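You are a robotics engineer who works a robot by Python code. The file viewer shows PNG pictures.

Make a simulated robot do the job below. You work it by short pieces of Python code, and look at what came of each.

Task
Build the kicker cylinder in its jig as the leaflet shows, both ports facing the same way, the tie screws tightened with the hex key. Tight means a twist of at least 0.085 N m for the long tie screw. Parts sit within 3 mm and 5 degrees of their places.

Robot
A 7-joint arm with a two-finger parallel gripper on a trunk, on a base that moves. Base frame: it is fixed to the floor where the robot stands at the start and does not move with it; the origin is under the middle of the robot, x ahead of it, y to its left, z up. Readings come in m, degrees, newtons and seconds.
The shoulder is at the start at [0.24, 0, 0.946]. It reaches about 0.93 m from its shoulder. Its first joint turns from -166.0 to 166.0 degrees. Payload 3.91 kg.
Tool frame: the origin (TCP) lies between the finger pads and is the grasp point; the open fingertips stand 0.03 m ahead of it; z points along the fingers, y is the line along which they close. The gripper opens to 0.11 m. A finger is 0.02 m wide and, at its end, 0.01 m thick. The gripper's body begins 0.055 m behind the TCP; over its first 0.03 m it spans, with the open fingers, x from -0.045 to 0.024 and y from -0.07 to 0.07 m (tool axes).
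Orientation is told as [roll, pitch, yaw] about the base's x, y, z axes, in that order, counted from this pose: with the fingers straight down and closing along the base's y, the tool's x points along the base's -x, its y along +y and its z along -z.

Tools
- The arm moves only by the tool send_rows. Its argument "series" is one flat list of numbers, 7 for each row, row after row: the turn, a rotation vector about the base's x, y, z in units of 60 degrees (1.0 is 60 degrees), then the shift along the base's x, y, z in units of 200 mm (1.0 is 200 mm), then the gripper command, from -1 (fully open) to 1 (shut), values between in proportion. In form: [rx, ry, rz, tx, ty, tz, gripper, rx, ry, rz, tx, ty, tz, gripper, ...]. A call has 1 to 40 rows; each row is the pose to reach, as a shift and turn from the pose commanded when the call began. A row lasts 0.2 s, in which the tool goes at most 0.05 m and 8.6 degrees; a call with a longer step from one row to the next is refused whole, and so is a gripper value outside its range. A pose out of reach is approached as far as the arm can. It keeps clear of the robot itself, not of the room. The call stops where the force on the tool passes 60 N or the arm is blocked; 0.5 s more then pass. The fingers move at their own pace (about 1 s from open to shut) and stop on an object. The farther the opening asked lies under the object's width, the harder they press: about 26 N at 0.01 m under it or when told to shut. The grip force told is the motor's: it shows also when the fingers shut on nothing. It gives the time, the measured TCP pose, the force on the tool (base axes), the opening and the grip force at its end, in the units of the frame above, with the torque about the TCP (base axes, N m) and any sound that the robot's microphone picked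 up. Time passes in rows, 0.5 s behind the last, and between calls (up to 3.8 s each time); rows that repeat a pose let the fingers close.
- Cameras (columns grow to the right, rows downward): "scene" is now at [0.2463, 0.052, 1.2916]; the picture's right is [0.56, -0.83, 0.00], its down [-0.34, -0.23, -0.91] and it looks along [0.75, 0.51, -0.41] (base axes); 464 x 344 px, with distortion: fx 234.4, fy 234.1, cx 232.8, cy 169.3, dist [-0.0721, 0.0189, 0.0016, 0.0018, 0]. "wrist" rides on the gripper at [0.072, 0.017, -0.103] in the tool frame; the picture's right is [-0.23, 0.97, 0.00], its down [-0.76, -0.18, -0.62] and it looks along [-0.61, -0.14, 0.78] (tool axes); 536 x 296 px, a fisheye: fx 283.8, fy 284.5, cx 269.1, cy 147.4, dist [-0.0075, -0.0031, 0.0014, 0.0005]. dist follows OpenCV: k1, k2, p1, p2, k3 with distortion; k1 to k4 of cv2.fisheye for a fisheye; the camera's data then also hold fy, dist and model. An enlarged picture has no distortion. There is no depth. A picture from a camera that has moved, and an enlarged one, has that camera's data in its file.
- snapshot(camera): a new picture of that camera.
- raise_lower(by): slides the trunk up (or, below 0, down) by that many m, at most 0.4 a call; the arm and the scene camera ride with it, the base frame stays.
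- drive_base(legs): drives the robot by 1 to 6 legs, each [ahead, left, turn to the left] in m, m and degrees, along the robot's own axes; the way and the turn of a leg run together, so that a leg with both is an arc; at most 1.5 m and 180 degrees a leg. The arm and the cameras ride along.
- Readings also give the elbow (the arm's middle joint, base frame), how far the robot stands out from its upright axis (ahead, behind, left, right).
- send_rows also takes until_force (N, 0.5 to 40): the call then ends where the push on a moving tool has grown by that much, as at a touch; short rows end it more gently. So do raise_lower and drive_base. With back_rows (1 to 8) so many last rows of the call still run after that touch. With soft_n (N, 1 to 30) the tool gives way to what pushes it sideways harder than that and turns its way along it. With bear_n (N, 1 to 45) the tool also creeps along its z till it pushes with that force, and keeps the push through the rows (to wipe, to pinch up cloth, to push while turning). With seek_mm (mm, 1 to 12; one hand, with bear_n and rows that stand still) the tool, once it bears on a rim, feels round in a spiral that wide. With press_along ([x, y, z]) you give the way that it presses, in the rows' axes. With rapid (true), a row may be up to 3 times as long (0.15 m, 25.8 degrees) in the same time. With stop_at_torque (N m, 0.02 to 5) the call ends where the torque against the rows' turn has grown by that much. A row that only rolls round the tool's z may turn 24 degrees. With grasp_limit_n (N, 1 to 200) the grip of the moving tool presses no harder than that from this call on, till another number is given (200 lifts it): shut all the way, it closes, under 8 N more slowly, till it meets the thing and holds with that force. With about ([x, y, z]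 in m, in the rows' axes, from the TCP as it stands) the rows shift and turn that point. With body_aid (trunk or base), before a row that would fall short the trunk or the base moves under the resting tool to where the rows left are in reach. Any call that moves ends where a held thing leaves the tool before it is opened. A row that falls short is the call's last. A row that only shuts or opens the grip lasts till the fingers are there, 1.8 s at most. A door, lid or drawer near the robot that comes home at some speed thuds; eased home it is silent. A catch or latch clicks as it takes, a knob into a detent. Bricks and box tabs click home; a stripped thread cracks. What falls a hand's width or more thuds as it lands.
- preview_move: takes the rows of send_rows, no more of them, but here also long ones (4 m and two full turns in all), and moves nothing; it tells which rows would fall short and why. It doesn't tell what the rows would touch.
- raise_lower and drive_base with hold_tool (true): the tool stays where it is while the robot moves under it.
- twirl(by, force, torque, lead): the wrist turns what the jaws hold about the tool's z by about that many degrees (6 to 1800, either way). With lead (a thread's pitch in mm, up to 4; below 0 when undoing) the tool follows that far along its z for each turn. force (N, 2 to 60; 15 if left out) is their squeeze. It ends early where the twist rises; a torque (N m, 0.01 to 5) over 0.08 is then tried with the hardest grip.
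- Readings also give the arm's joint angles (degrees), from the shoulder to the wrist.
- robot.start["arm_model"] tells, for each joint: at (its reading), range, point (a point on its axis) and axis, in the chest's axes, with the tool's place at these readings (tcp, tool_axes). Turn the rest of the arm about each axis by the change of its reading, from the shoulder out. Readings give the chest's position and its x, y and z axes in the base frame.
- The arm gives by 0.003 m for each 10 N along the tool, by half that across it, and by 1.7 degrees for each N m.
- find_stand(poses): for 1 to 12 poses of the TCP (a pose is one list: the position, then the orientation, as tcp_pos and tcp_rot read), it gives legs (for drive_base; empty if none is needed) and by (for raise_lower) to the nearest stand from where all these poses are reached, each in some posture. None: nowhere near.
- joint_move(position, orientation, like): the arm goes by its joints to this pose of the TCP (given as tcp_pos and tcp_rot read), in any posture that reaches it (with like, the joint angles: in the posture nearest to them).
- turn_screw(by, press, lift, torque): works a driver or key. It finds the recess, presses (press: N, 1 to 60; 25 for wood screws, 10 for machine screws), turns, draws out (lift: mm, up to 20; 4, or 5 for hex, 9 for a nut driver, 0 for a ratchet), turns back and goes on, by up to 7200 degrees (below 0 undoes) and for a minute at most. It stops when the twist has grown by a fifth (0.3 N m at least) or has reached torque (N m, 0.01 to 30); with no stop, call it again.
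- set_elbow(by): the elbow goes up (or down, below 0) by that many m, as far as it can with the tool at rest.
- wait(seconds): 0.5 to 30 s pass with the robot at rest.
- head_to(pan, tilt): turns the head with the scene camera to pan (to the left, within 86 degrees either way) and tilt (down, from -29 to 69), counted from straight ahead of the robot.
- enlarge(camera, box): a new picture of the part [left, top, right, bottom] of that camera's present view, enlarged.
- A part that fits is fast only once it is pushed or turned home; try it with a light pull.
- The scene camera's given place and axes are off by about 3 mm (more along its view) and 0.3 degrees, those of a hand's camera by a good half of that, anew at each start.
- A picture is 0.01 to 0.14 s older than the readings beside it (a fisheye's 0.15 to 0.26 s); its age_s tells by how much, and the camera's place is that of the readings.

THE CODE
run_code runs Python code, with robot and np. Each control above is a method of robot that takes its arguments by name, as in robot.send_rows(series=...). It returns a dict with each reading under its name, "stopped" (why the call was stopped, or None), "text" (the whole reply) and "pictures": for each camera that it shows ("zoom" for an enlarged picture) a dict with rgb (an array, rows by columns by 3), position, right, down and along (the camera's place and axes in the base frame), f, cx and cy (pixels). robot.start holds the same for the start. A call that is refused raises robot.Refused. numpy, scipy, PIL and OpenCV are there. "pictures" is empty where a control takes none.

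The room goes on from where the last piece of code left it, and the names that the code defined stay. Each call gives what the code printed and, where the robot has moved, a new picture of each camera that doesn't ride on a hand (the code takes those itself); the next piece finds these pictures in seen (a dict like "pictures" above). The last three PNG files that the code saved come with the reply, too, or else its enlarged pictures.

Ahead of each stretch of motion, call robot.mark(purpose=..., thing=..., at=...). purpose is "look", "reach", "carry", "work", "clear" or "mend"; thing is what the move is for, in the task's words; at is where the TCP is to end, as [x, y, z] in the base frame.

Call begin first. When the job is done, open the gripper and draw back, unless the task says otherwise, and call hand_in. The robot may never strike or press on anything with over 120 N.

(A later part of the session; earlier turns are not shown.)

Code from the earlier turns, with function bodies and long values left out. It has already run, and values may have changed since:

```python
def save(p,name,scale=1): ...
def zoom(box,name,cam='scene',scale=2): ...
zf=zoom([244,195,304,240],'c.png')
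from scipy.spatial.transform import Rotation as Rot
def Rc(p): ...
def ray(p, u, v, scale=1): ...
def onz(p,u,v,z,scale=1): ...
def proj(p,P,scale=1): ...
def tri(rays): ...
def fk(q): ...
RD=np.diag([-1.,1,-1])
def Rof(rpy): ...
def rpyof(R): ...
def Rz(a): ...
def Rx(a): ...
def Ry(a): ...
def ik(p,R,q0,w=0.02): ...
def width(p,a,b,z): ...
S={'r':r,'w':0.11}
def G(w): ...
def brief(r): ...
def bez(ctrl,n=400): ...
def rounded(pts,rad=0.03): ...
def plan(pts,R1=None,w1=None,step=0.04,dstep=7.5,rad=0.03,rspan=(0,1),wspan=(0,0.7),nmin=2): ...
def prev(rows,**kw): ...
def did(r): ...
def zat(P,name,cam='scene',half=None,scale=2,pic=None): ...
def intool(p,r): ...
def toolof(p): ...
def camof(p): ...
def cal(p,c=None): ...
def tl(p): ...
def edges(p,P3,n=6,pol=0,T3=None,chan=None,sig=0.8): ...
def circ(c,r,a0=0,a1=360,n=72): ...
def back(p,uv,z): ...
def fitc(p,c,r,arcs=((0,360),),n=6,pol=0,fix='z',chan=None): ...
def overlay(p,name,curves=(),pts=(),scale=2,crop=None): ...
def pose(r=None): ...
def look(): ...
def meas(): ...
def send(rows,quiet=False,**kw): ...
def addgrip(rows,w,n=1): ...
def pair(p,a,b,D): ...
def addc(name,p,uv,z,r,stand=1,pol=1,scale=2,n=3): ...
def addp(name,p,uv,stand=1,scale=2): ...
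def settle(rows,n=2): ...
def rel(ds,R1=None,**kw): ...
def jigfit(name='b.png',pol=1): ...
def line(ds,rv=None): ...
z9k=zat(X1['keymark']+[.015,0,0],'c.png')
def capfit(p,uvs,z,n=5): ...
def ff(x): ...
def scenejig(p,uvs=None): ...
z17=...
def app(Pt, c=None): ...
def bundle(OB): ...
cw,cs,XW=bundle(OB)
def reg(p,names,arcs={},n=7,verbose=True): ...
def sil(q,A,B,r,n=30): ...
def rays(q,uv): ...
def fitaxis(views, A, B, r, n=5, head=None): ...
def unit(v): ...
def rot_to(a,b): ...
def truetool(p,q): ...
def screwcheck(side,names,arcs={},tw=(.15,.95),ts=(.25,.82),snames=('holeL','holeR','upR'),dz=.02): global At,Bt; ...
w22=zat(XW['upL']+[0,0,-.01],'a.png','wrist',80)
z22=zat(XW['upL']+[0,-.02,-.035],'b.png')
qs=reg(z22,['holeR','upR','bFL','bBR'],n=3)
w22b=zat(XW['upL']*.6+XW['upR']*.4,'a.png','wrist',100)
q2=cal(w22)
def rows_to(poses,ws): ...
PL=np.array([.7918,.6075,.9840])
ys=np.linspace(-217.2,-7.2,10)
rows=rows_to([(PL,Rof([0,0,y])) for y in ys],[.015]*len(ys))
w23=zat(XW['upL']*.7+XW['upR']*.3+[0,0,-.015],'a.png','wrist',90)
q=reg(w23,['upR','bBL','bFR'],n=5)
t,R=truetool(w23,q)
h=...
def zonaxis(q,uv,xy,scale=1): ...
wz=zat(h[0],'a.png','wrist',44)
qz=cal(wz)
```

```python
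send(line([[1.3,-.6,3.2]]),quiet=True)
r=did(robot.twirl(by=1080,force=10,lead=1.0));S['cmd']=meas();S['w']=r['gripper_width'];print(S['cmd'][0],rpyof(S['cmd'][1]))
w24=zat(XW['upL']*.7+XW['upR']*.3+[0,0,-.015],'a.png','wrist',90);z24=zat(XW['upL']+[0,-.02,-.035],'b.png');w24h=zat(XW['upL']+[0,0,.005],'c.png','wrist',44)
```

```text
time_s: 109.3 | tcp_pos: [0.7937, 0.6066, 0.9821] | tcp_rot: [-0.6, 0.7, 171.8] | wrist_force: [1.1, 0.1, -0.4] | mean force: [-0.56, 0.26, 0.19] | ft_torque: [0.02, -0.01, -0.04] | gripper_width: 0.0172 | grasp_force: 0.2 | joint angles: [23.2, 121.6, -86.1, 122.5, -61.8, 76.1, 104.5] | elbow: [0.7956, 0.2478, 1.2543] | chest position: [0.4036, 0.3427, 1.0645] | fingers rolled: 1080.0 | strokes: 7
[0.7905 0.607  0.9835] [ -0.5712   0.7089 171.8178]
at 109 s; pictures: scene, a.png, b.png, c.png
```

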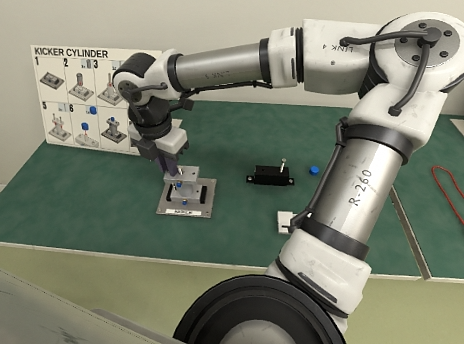

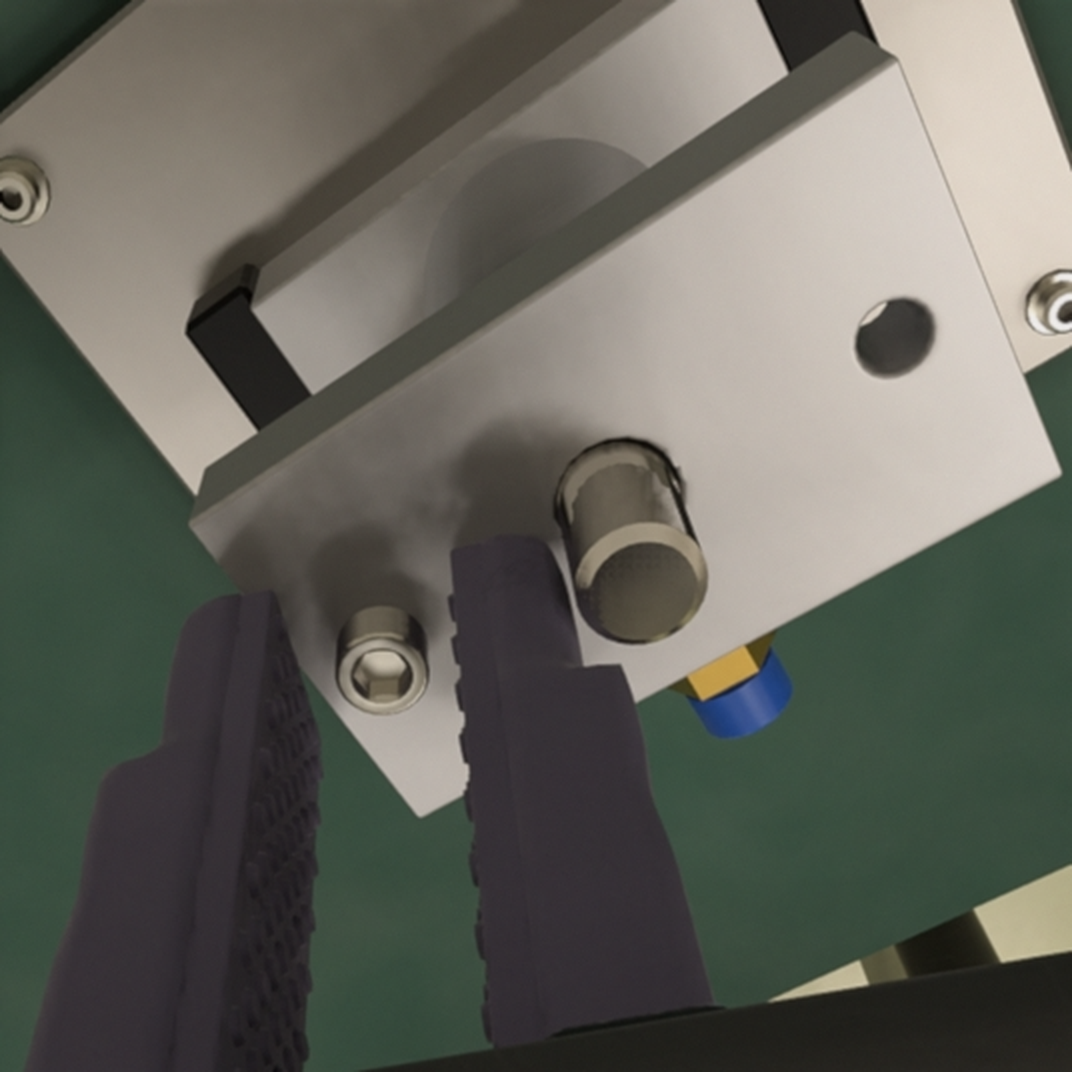

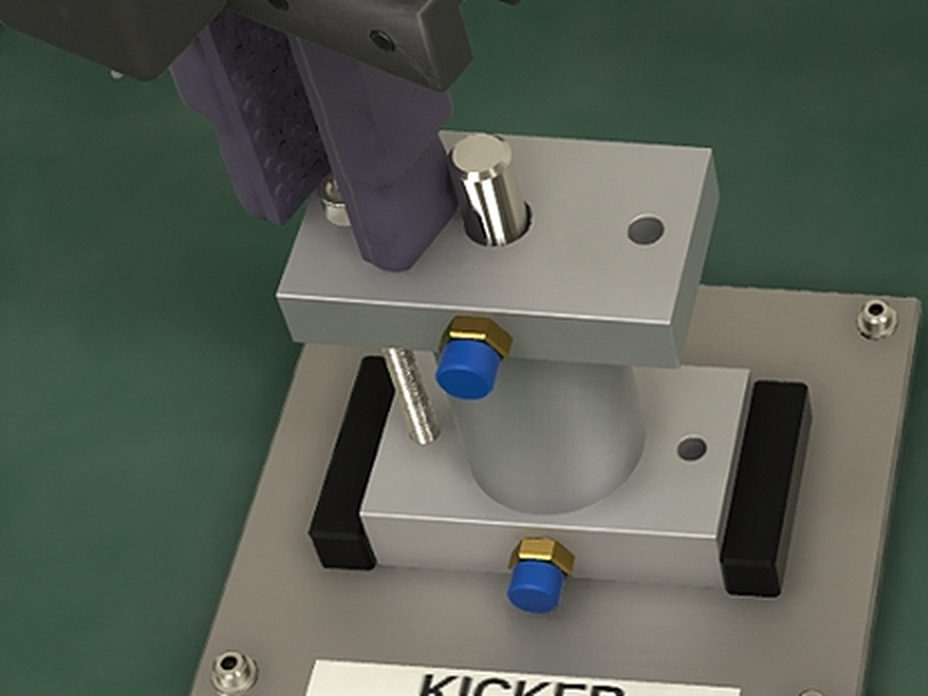

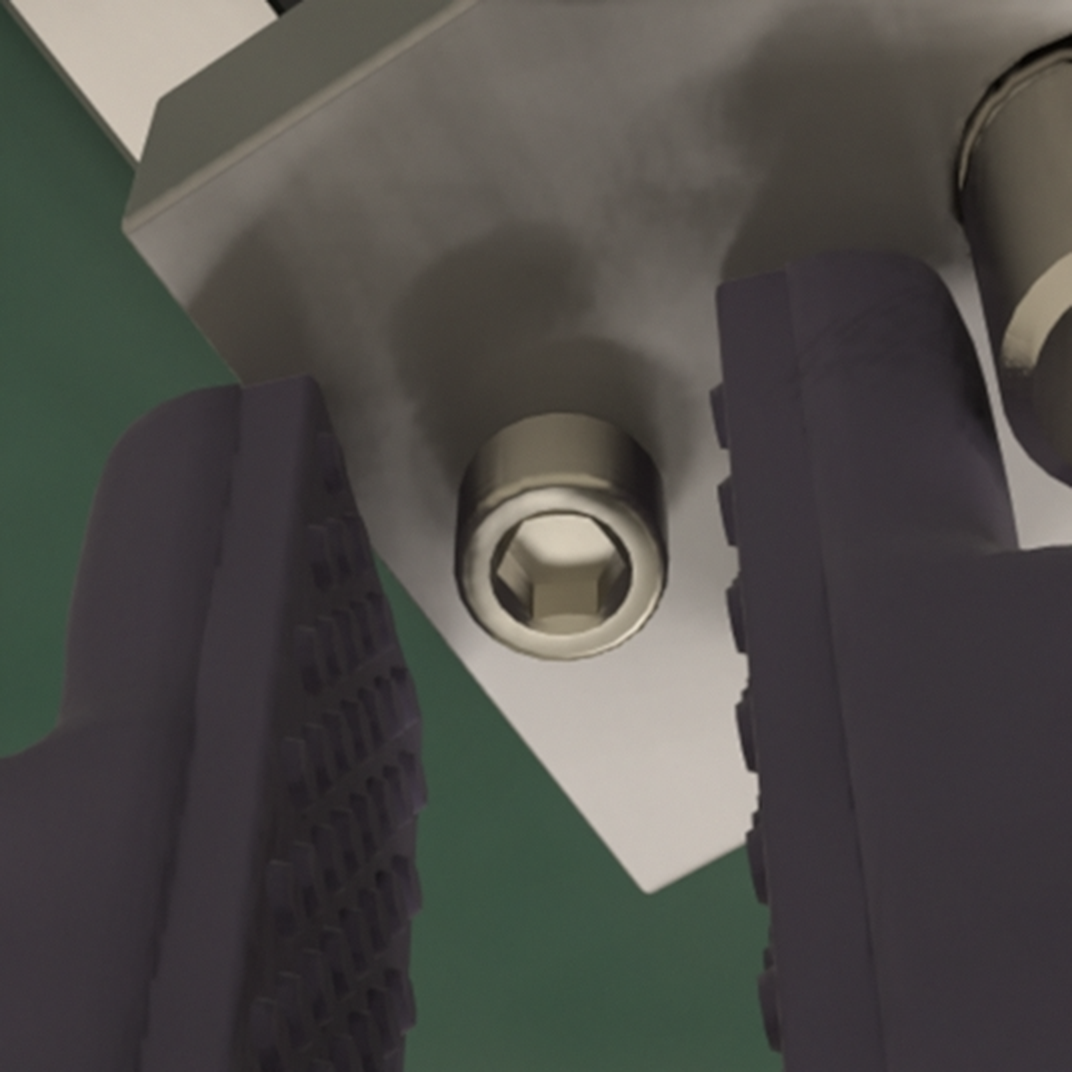

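```python
qs=reg(z24,['holeR','bFL','bBR'],n=3);u=fitc(qs,XW['upR'],.00344,pol=1,fix='rz',n=3);print('upR moved',(u[0]-XW['upR'])*1000,'vs lower',(u[0]-XW['holeR'])*1000);XW['upR']=u[0]
wb=zat(XW['upL']*.65+XW['upR']*.35+[0,0,-.025],'a.png','wrist',105)
q=reg(wb,['upR','bBL','bFR'],n=4);t,R=truetool(wb,q);print(t)
qz=cal(w24h);qz['position']=q['position']
h=fitc(qz,onz(qz,561,573,.959,2),.0033,pol=0,fix='z',n=2);print(h[:3]);H=zonaxis(qz,proj(qz,h[0])[0],XW['holeL'][:2]);print(H,R.T@(H-t)*1000)
print('scene head bottom',zonaxis(qs,(339,226),XW['holeL'][:2]+.005*unit((qs['position']-XW['holeL'])[:2]),2))
overlay(qs,'b.png',[circ(H,.005),circ(H-[0,0,.006],.005),circ([*H[:2],.9522],.005)],scale=10,crop=(140,70,200,130))
```

```text
holeR [0.26 0.23] 0.051;   bFL [0.28 0.27] 0.016;   bBR [0.23 0.22] 0.031; shift [-0.23 -0.22 -0.05]
upR moved [ 0.1589 -0.4171  0.    ] vs lower [-0.31    0.1779 74.8252]
   upR [-0.9  -0.48] 0.15;   bBL [-0.05 -0.12] 0.037;   bFR [-0.41  0.03] 0.052; shift [ 0.2   0.01 -0.  ]
[0.7907 0.607  0.9835]
(array([0.7911, 0.6072, 0.959 ]), np.float64(0.0032807748847246674), 0.014227637380998144)
[0.7915 0.6071 0.9596] [ 0.3905  0.0092 23.852 ]
scene head bottom [0.7857 0.6065 0.955 ]
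at 109 s; pictures: a.png, b.png
```

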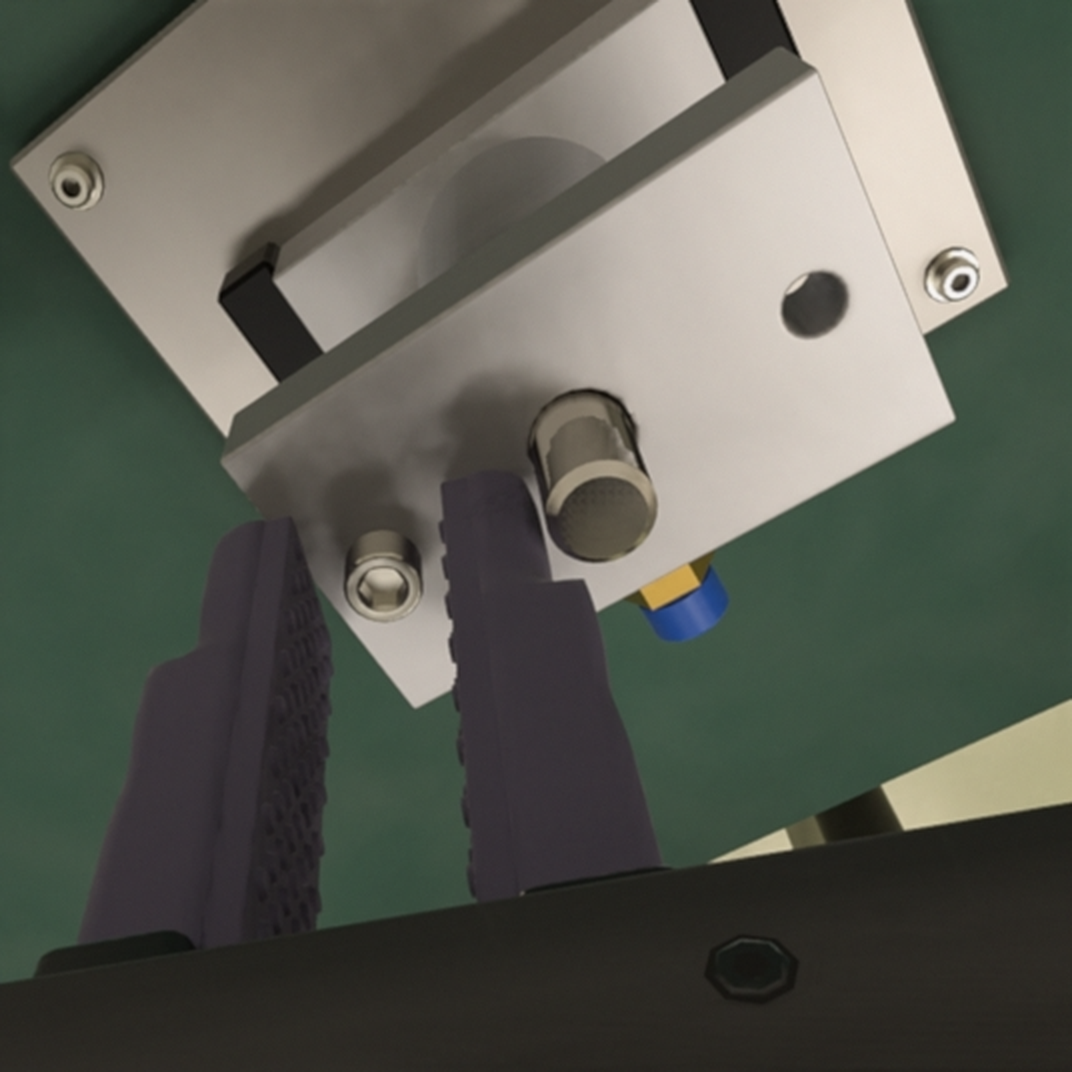

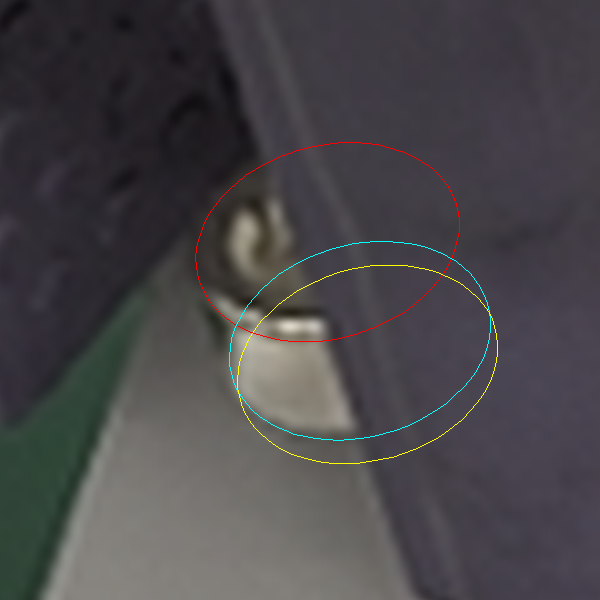

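```python
XW['upL']=XW['upR']+(XW['holeL']-XW['holeR'])
qk=cal(z9k);qk['position']=qk['position']+[-.0001,-.0001,0]
KP={}
for k,a,b in [('mark',(423,370),(456,432)),('restFL',(139,373),(177,487)),('restFR',(690,498),(742,526)),('restBR',(735,336),(694,272)),('restBL',(215,224),(163,238)),('gapFR',(502,452),(554,513)),('gapFL',(313,412),(360,501)),('restFLbot',(138,414),(170,510)),('restFRbot',(686,541),(725,548)),('gapfloorBR',(541,332),(503,283)),('tip',(192,330),(212,421)),('short',(679,337),(656,301))]:
    KP[k],e=tri([ray(cal(zf),*a,2),ray(qk,*b,2)]);print(k,KP[k],round(e[0]*1000,1))
ka=unit((KP['tip']-KP['mark'])*[1,1,0]);print(np.degrees(np.arctan2(ka[1],ka[0]))-90)
def ikw(p,R,q0,chest,w=0.05):
    Rb=Rz(0.7);return ik(Rb.T@(np.array(p)-chest),Rb.T@R,q0,w)
qn=np.array(S['r']['joint angles']);ch=np.array(S['r']['chest position']);print(S['r']['chest axes'])
for Rb in(Rz(.7),Rz(-.7)):print(Rb@fk(qn)[0]+ch)
def ikw(p,R,q0,chest,w=0.05):
    Rb=Rz(-0.7);return ik(Rb.T@(np.array(p)-chest),Rb.T@R,q0,w)
for up in(0,.09):
  for th in(55,):
    print('up',up,'theta',th)
    Rp=Rz(13)@Rx(th)@Rof([0,0,-90]);qq,e=ikw(KP['mark']-Rp[:,2]*.015,Rp,np.array([80,100,-80,120,-70,90,-60.]),ch+[0,0,up]);print(' pick',qq.round(0),round(e,3),(Rz(-.7)@fk(qq)[2][3]+ch+[0,0,up]).round(2))
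    for side in 'LR':
      qq=np.array([25,105,-80,122,-72,90,-150.])
      for y in range(120,-271,-30):
        Rk=Rz(y)@Ry(-(90-th))@RD;qq,e=ikw(XW['up'+side]+[0,0,.055]-Rk[:,2]*.015,Rk,qq,ch+[0,0,up]);print(' ',side,y,qq.round(0),round(e,3))
```

```text
mark [0.7908 0.2793 0.866 ] 0.2
restFL [0.7662 0.3294 0.8593] 0.2
restFR [0.7907 0.2228 0.8601] 0.1
restBR [0.8454 0.2352 0.8597] 0.1
restBL [0.8204 0.3421 0.8597] 0.3
gapFR [0.7823 0.258  0.8607] 0.3
gapFL [0.7739 0.2945 0.8598] 0.3
restFLbot [0.7659 0.3292 0.8495] 0.2
restFRbot [0.7909 0.2228 0.8496] 0.3
gapfloorBR [0.8352 0.272  0.8521] 0.5
tip [0.7804 0.3255 0.8629] 0.2
short [0.8341 0.243  0.863 ] 0.1
12.719477591497977
[[0.9999, -0.0122, -0.0001], [0.0122, 0.9999, 0.0001], [0.0001, -0.0001, 1.0]]
[0.7859 0.6166 0.9831]
[0.7924 0.6072 0.9831]
up 0 theta 55
 pick [ 97.  84. -98. 122. -44.  78. -86.] 0.0 [ 0.49 -0.02  1.02]
  L 120 [   7.   61.  -37.  131.  -79.  115. -172.] 0.929
  L 90 [  33.   78.  -61.  135.  -84.   85. -170.] 0.002
  L 60 [  35.   94.  -66.  142.  -94.   78. -131.] 0.002
  L 30 [  26.  103.  -68.  143. -100.   91.  -92.] 0.002
  L 0 [ 15. 112. -75. 136. -94. 103. -60.] 0.001
  L -30 [  6. 118. -83. 125. -82. 110. -33.] 0.001
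  L -60 [  0. 120. -90. 113. -69. 113. -11.] 0.002
  L -90 [ -1. 119. -95. 103. -56. 114.  10.] 0.002
  L -120 [  3. 116. -95.  97. -46. 112.  34.] 0.002
  L -150 [ 10. 111. -90.  97. -40. 106.  59.] 0.001
  L -180 [ 19. 104. -83. 102. -40.  97.  87.] 0.001
  L -210 [ 29.  97. -76. 112. -46.  85. 116.] 0.0
  L -240 [ 39. 100. -75. 123. -53.  67. 143.] 0.001
  L -270 [ 49. 121. -78. 135. -55.  42. 172.] 0.006
  R 120 [  14.   61.  -36.  134.  -72.  115. -172.] 1.066
  R 90 [  23.   56.  -40.  137.  -89.  113. -172.] 0.114
  R 60 [  47.   91.  -64.  145.  -89.   76. -140.] 0.003
  R 30 [  39.  101.  -65.  147.  -97.   88. -100.] 0.013
  R 0 [ 27. 111. -70. 142. -94. 101. -65.] 0.002
  R -30 [ 17. 117. -78. 132. -83. 109. -37.] 0.001
  R -60 [ 11. 119. -86. 121. -70. 113. -14.] 0.002
  R -90 [ 10. 119. -91. 111. -58. 114.   8.] 0.002
  R -120 [ 12. 117. -92. 104. -47. 112.  31.] 0.002
  R -150 [ 19. 112. -89. 102. -40. 107.  55.] 0.001
  R -180 [ 28. 105. -83. 106. -39.  99.  82.] 0.001
  R -210 [ 37.  98. -76. 114. -44.  88. 110.] 0.0
  R -240 [ 47.  98. -74. 125. -51.  72. 137.] 0.0
  R -270 [ 58. 112. -75. 136. -56.  50. 166.] 0.003
up 0.09 theta 55
 pick [  97.   75. -107.  117.  -56.   78.  -90.] 0.0 [ 0.49 -0.    1.05]
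  L 120 [  32.  124. -107.  143. -101.   17. -172.] 1.128
  L 90 [  42.   90.  -83.  139.  -90.   60. -172.] 0.043
  L 60 [  38.   92.  -83.  146. -111.   69. -127.] 0.003
  L 30 [  25.   99.  -85.  147. -116.   87.  -86.] 0.003
  L 0 [  11.  108.  -90.  140. -106.   98.  -52.] 0.002
  L -30 [  2. 113. -95. 129. -91. 103. -27.] 0.001
  L -60 [  -3.  114. -100.  117.  -76.  106.   -7.] 0.001
  L -90 [  -3.  113. -103.  106.  -63.  106.   13.] 0.001
  L -120 [   1.  110. -103.  100.  -52.  104.   34.] 0.001
  L -150 [  9. 105. -98. 100. -47.  99.  57.] 0.001
  L -180 [ 19.  98. -92. 105. -47.  90.  84.] 0.0
  L -210 [ 30.  92. -86. 115. -54.  78. 112.] 0.0
  L -240 [ 39.  97. -88. 127. -62.  59. 141.] 0.001
  L -270 [ 43. 124. -97. 138. -64.  26. 172.] 0.057
  R 120 [  19.   54.  -47.  140.  -81.  115. -172.] 1.385
  R 90 [  50.   90.  -83.  143.  -90.   61. -172.] 0.331
  R 60 [  50.   93.  -83.  147. -104.   64. -139.] 0.102
  R 30 [  36.   97.  -83.  147. -113.   83.  -97.] 0.246
  R 0 [  24.  107.  -88.  146. -108.   96.  -57.] 0.003
  R -30 [ 13. 112. -93. 136. -93. 103. -30.] 0.001
  R -60 [  8. 114. -98. 124. -79. 105.  -8.] 0.001
  R -90 [   7.  113. -101.  114.  -65.  106.   11.] 0.001
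  R -120 [  10.  111. -101.  107.  -55.  104.   31.] 0.001
  R -150 [ 18. 106. -98. 105. -48. 100.  54.] 0.001
  R -180 [ 28. 100. -92. 109. -47.  92.  79.] 0.0
  R -210 [ 38.  93. -87. 117. -52.  81. 106.] 0.0
  R -240 [ 48.  94. -86. 128. -60.  64. 134.] 0.0
  R -270 [ 55. 110. -91. 140. -71.  40. 169.] 0.004
at 109 s; pictures: none, as the robot has not moved
```

```python
r=did(robot.twirl(by=450,force=6,lead=0.1));S['cmd']=meas();S['w']=r['gripper_width'];print(S['cmd'][0],rpyof(S['cmd'][1]))
w25=zat(XW['upL']*.65+XW['upR']*.35+[0,0,-.025],'a.png','wrist',105);z25=zat(XW['upL']+[0,-.02,-.035],'b.png');w25h=zat(XW['upL']+[0,0,.005],'c.png','wrist',44)
```

```text
time_s: 131.1 | tcp_pos: [0.7936, 0.6067, 0.9821] | tcp_rot: [0.6, 1.2, -98.3] | wrist_force: [-0.7, -0.6, 0.4] | mean force: [0.46, 0.22, 0.62] | ft_torque: [0.04, 0.0, -0.03] | gripper_width: 0.0172 | grasp_force: 0.3 | joint angles: [21.6, 107.3, -79.0, 122.8, -70.5, 88.6, 20.3] | elbow: [0.8299, 0.2406, 1.1795] | chest position: [0.4035, 0.3428, 1.0644] | fingers rolled: 450.0 | strokes: 4
[0.7916 0.6063 0.9834] [  0.5911   1.2983 -98.3133]
at 131 s; pictures: scene, a.png, b.png, c.png
```

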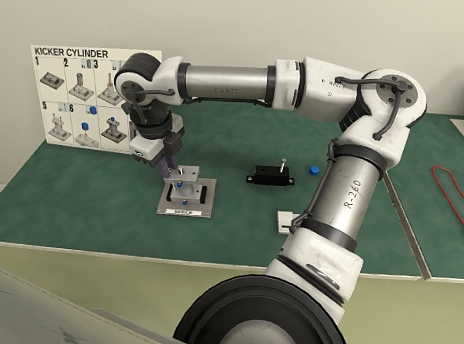

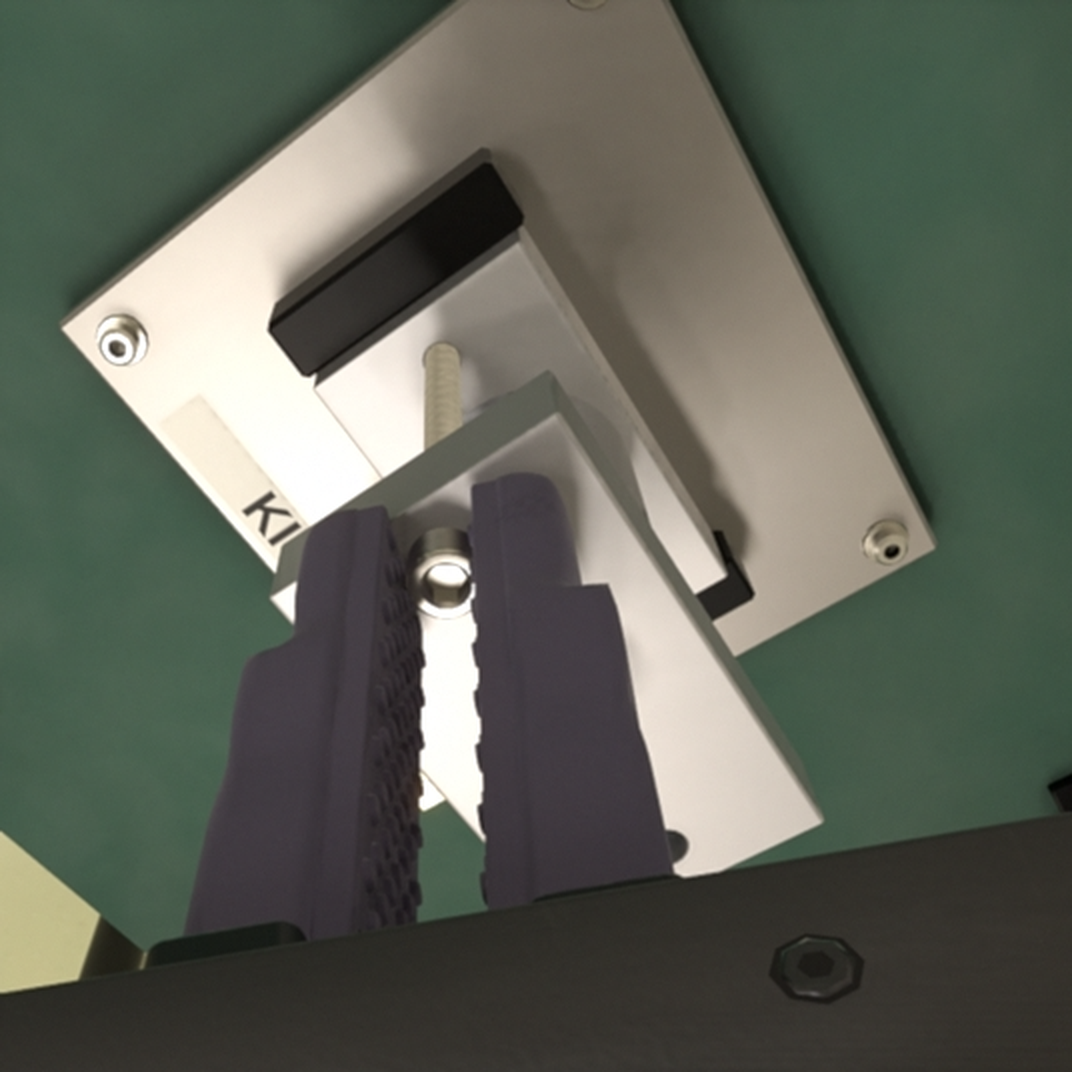

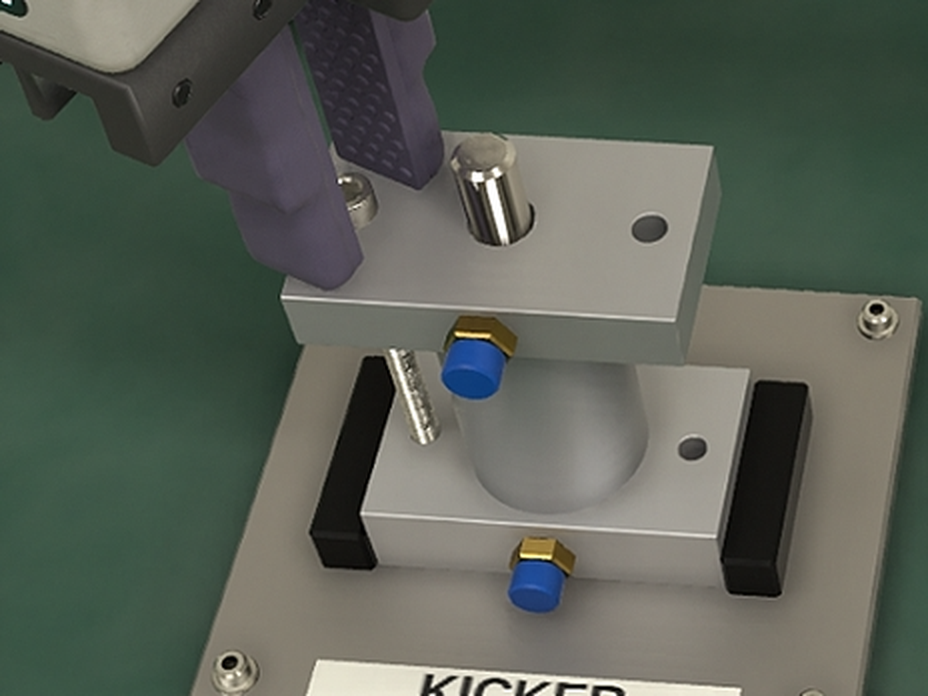

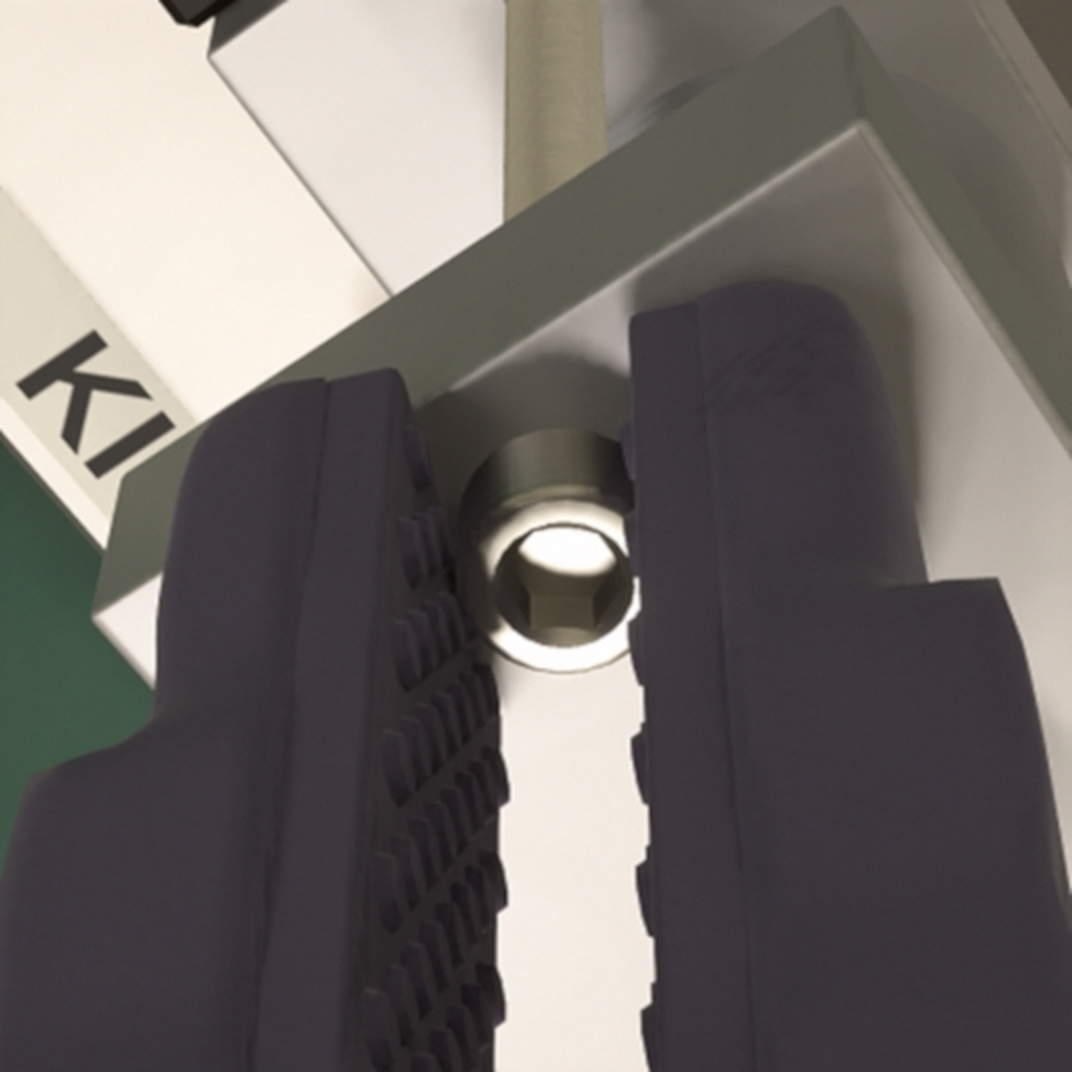

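```python
S2=onz(cal(z17),704,301,.9393,2);print(S2,onz(cal(z17),471,288,.9393,2))
robot.mark(purpose='reach',thing='second tie screw',at=[S2[0],S2[1],S2[2]+.021])
p0=pose()[0]
send(settle(plan([[p0[0],p0[1],1.028],[S2[0],S2[1],1.012],[S2[0],S2[1],S2[2]+.039]],Rof([0,0,35]),0.024,rad=[.024,.028],wspan=(0.3,0.85),rspan=(.05,.93),dstep=8.2)))
w26=zat(S2-[0,0,.012],'a.png','wrist',50);z26=zat(XW['upL']+[0,-.02,-.035],'b.png')
q=cal(w26);t,R=toolof(w26)
h=fitc(q,S2,.00488,pol=-1,fix='rz',n=12,arcs=((-60,110),));print(h[:3],R.T@(h[0]-t)*1000)
overlay(q,'a.png',[circ(h[0],.00488),circ(h[0]-[0,0,.0455],.003)],[h[3]])
qs=reg(z26,['holeR','bFL','bBR'],n=3);u=fitc(qs,XW['upR'],.00344,pol=1,fix='rz',n=4);print('upR moved',(u[0]-XW['upR'])*1000,'vs lower',(u[0]-XW['holeR'])*1000,u[2]);XW['upR']=u[0]
```

```text
[0.9217 0.3571 0.9393] [0.9108 0.404  0.9393]
time_s: 135.8 | tcp_pos: [0.9215, 0.3582, 0.9782] | tcp_rot: [0.1, 0.0, 34.7] | wrist_force: [-0.5, -0.1, 0.4] | mean force: [-0.06, 0.39, 0.31] | ft_torque: [0.01, 0.01, 0.01] | gripper_width: 0.0231 | grasp_force: 0.1 | joint angles: [56.4, 96.9, -75.7, 117.2, -77.1, 99.3, -152.7] | elbow: [0.7287, 0.0596, 1.1184] | joints allow a turn about the tool's z of: [330.0, -20.0] | chest position: [0.4034, 0.3429, 1.0643]
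   cam-tool [0.9217 0.3585 0.9784] [ 0.13 -0.03 34.67] err mm [0.  1.4 0.1] [ 0.12  0.05 -0.33]
(array([0.9217, 0.3577, 0.9393]), 0.00488, 0.022566092590999877) [ 0.4632 -0.7487 39.0925]
   holeR [0.13 0.18] 0.034;   bFL [0.21 0.21] 0.027;   bBR [0.19 0.15] 0.031; shift [-0.16 -0.16 -0.03]
upR moved [ 0.5735 -0.3625  0.    ] vs lower [ 0.2635 -0.1846 74.8252] 0.03294044837125784
at 136 s; pictures: scene, b.png, a.png
```

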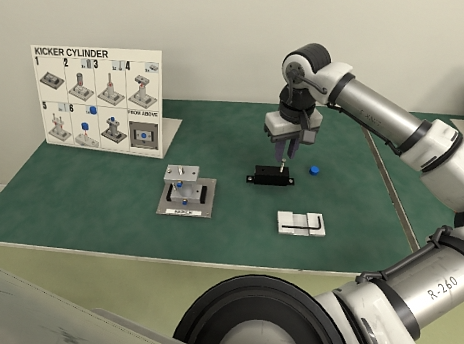

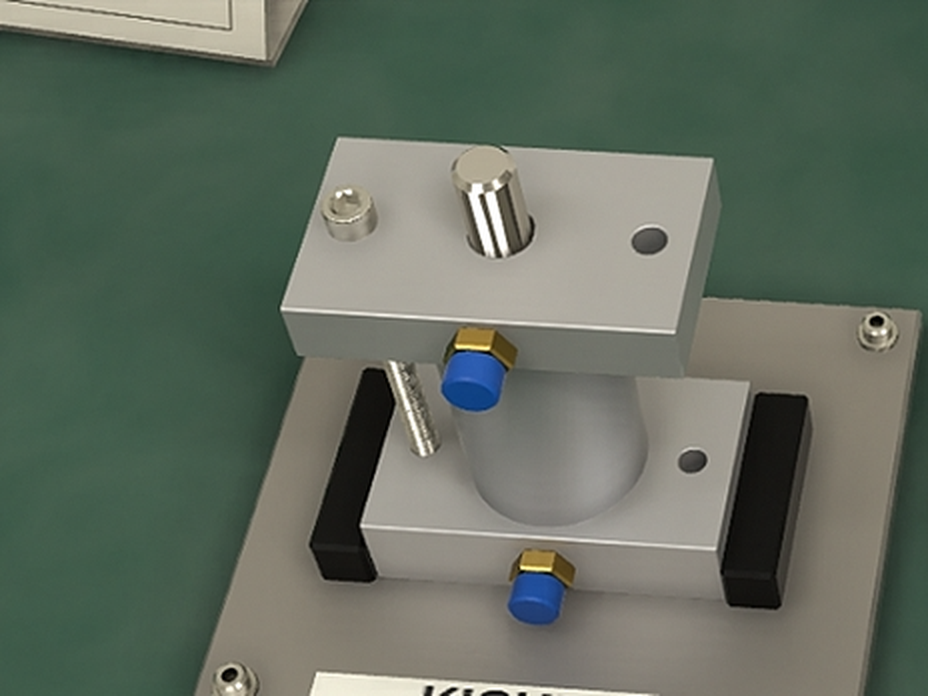

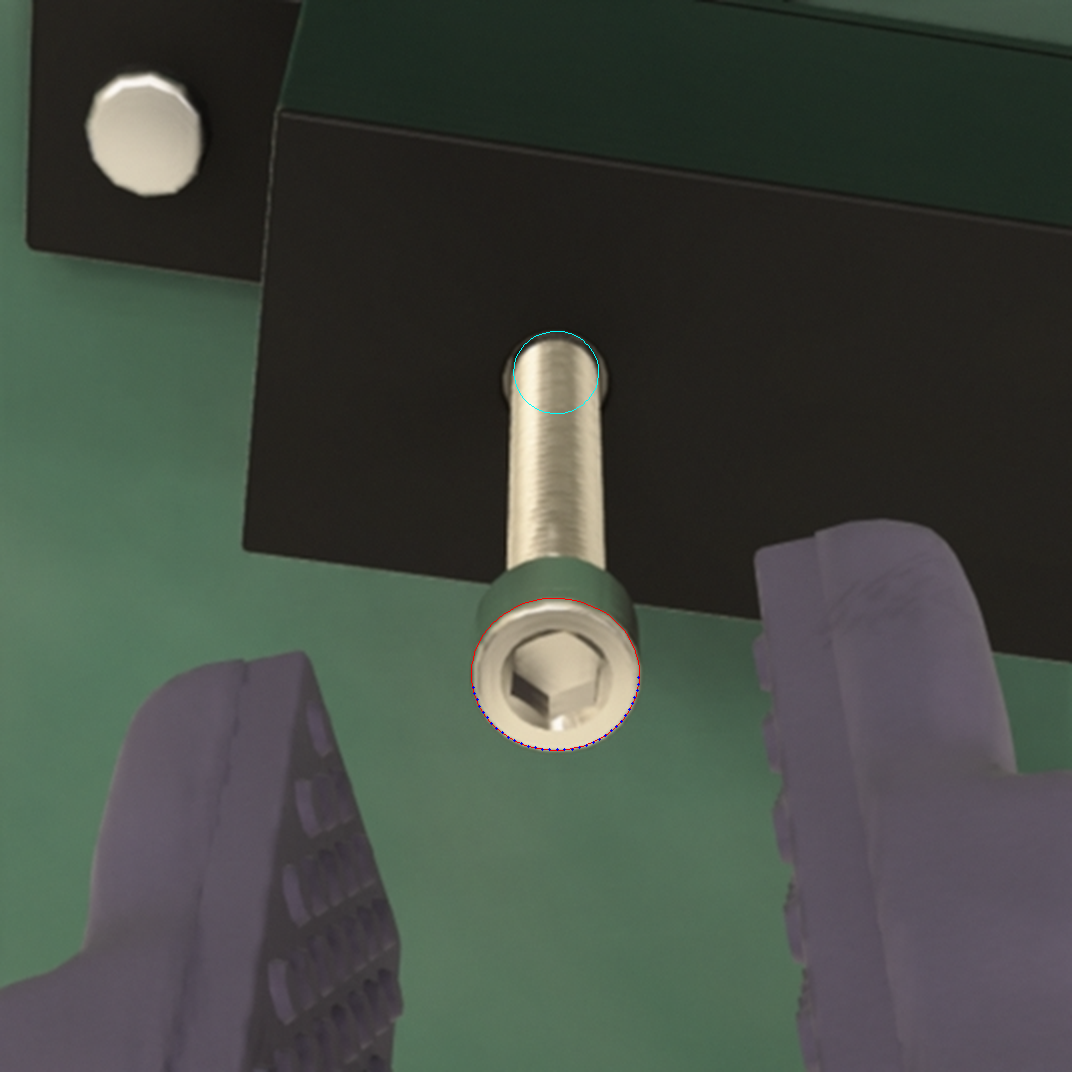

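```python
r=send(addgrip(plan([[.9216,.3573,.970],[.9216,.3573,.9610]],None,0.019,step=0.012,rad=.005),0.0),grasp_limit_n=200)
HR=XW['upR']
if 0.007<r['gripper_width']<0.012:
    robot.mark(purpose='carry',thing='second tie screw',at=[HR[0],HR[1],HR[2]+.033])
    p0=pose()[0]
    send(settle(plan([[p0[0],p0[1],1.082],[HR[0],HR[1],1.082],[HR[0],HR[1],1.0655]],Rof([0,0,66]),rad=[.065,.015],step=.035,rspan=(.22,.92))))
    w27=zat(HR+[0,0,.02],'a.png','wrist',70);z27=zat(HR+[0,0,.005],'b.png',half=42)
```

```text
time_s: 137.1 | tcp_pos: [0.9208, 0.3562, 0.9605] | tcp_rot: [0.1, 0.0, 34.7] | wrist_force: [0.2, -1.1, 0.4] | ft_torque: [0.03, 0.01, -0.04] | gripper_width: 0.0087 | grasp_force: 25.6 | joint angles: [56.8, 95.6, -77.6, 118.3, -79.0, 98.1, -152.6] | elbow: [0.7232, 0.0584, 1.109] | joints allow a turn about the tool's z of: [330.0, -20.0] | chest position: [0.4034, 0.3428, 1.0643]
   cam-tool [0.9214 0.3571 0.9612] [ 0.1  -0.03 34.8 ] err mm [-0.2 -0.2  0.2] [ 0.09  0.03 -0.2 ]
time_s: 140.0 | tcp_pos: [0.8047, 0.5498, 1.0657] | tcp_rot: [0.1, -0.3, 66.1] | wrist_force: [0.5, 0.3, -0.5] | mean force: [0.1, 0.7, -0.27] | ft_torque: [0.01, 0.01, -0.05] | gripper_width: 0.0087 | grasp_force: 26.3 | joint angles: [30.7, 109.5, -66.7, 120.3, -61.3, 98.5, -150.9] | elbow: [0.8058, 0.1945, 1.2004] | joints allow a turn about the tool's z of: [330.0, -30.0] | chest position: [0.4035, 0.3428, 1.065]
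   cam-tool [0.8044 0.55   1.0664] [ 0.06 -0.24 66.01] err mm [-0.5 -0.7  0.9] [ 0.24 -0.05  0.01]
at 140 s; pictures: scene, a.png, b.png
```

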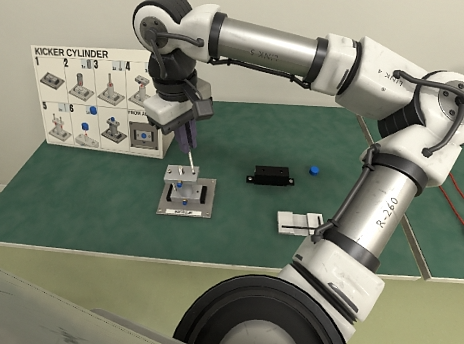

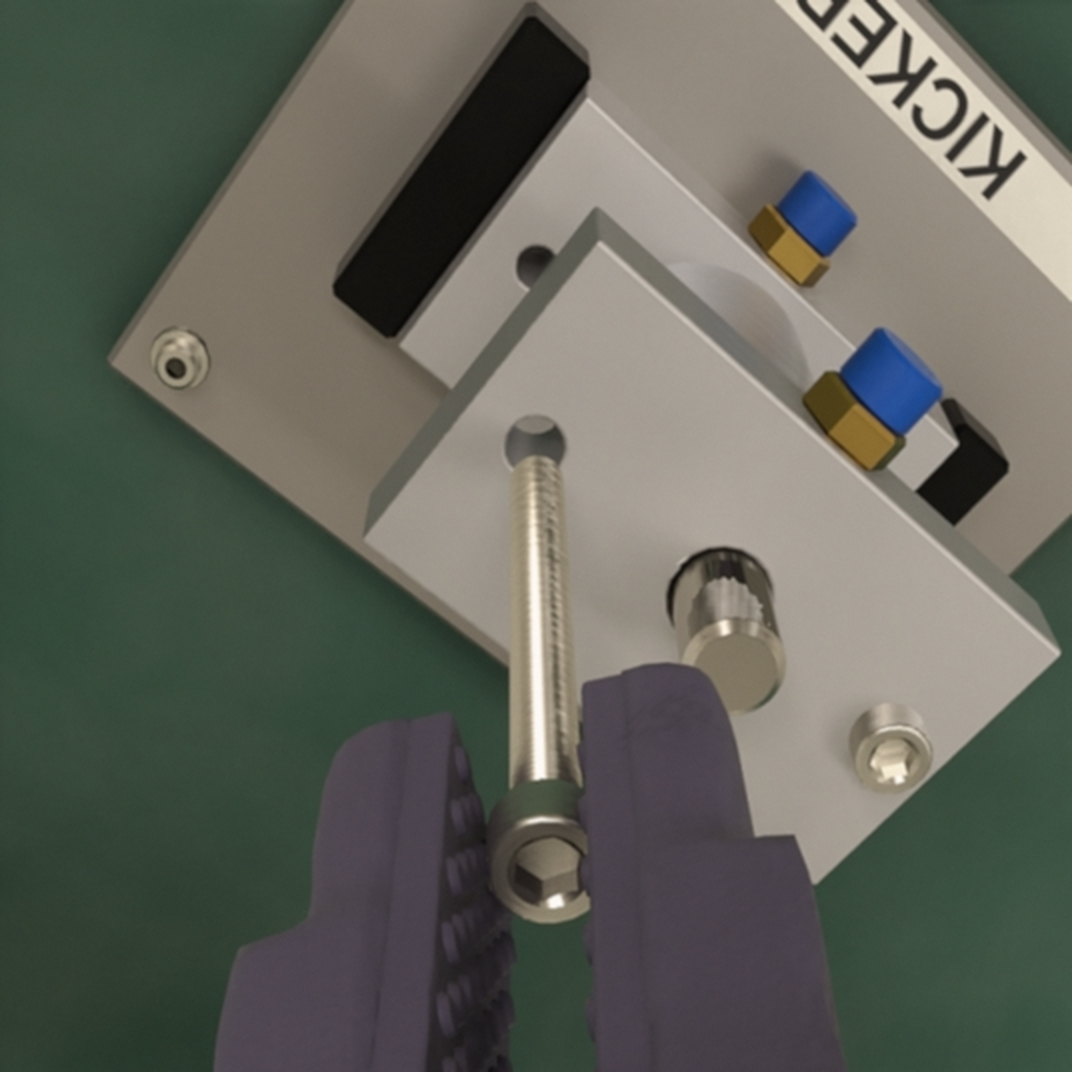

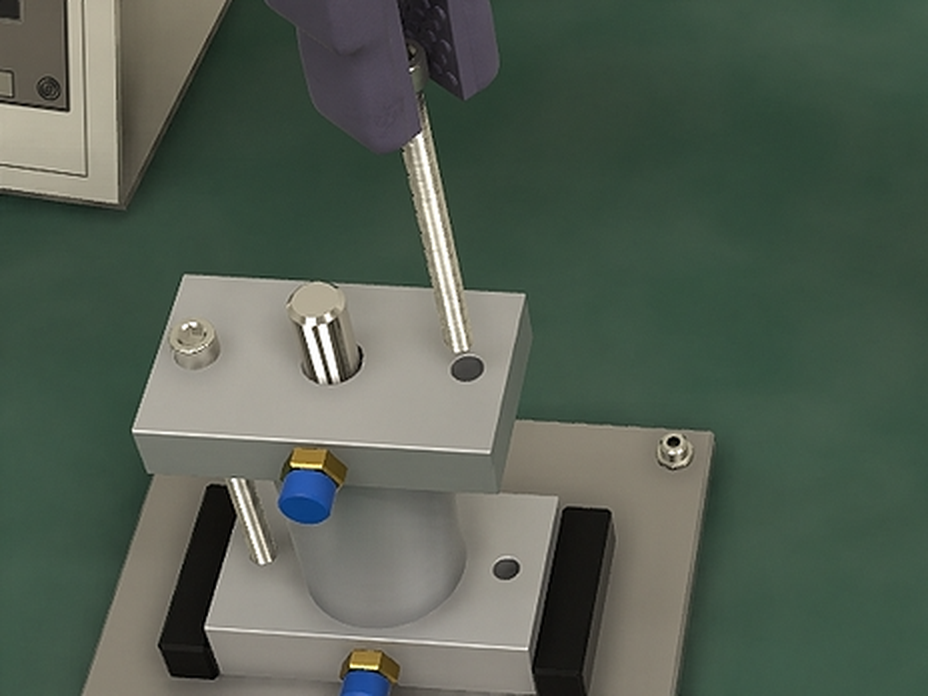

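```python
q=reg(w27,['holeR','upR','bBR'],{'upR':((100,200),(270,370)),'holeR':((190,350),)},n=5);qs=reg(z27,['holeR','upR','bBR'],n=3);t,R=truetool(w27,q);print(t)
h=fitc(q,onz(q,548,869,t[2]-.0217,2),.00488,pol=-1,fix='rz',n=4,arcs=((0,90),(200,270)));print(h[:3],R.T@(h[0]-t)*1000)
B0,_=tri([ray(q,537.5,483,2),ray(qs,457,341,2)]);print(B0,_,onz(q,537.5,483,h[0][2]-.0843,2),onz(qs,457,341,h[0][2]-.0843,2))
A,B,E=fitaxis([(q,.15,.95,-2),(qs,.35,.82,-1)],h[0],B0,.003,head=h[0]);print(A,B,(B-A)*1000,(XW['upR']-B)*1000)
overlay(q,'a.png',list(sil(q,A,B,.003)[1:])+[circ(B,.003),circ(A,.00488)],E[0],scale=4,crop=(170,190,370,470))
overlay(qs,'b.png',list(sil(qs,A,B,.003)[1:])+[circ(B,.003),circ(A,.00488)],E[1],scale=5,crop=(150,10,300,200))
print('head L',tri([ray(q,893,761,2),ray(qs,191,334,2)]))
```

```text
holeR [ 0.78 -0.87] 0.021;   upR [ 0.56 -0.85] 0.106;   bBR [ 0.77 -0.89] 0.036; shift [-0.77  0.88 -0.  ]
   holeR [0.14 0.2 ] 0.04;   upR [0.26 0.19] 0.023;   bBR [0.18 0.2 ] 0.041; shift [-0.07 -0.12 -0.19]
[0.8037 0.5508 1.0664]
(array([0.8042, 0.5521, 1.0447]), 0.00488, 0.04442361311784385) [-1.2962  0.0331 21.7057]
[0.8052 0.5518 0.9607] [1.591466483148946e-05, 1.591466483145458e-05] [0.8052 0.5519 0.9604] [0.8054 0.5519 0.9604]
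  radii [3.0681 2.5731] res 0.017
[0.8042 0.5521 1.0447] [0.8061 0.5529 0.9607] [  1.9256   0.768  -83.9482] [-1.2008 -2.2685 -8.587 ]
head L (array([0.7916, 0.6075, 0.9586]), [7.955140502262339e-05, 7.955140502244389e-05])
at 140 s; pictures: a.png, b.png
```

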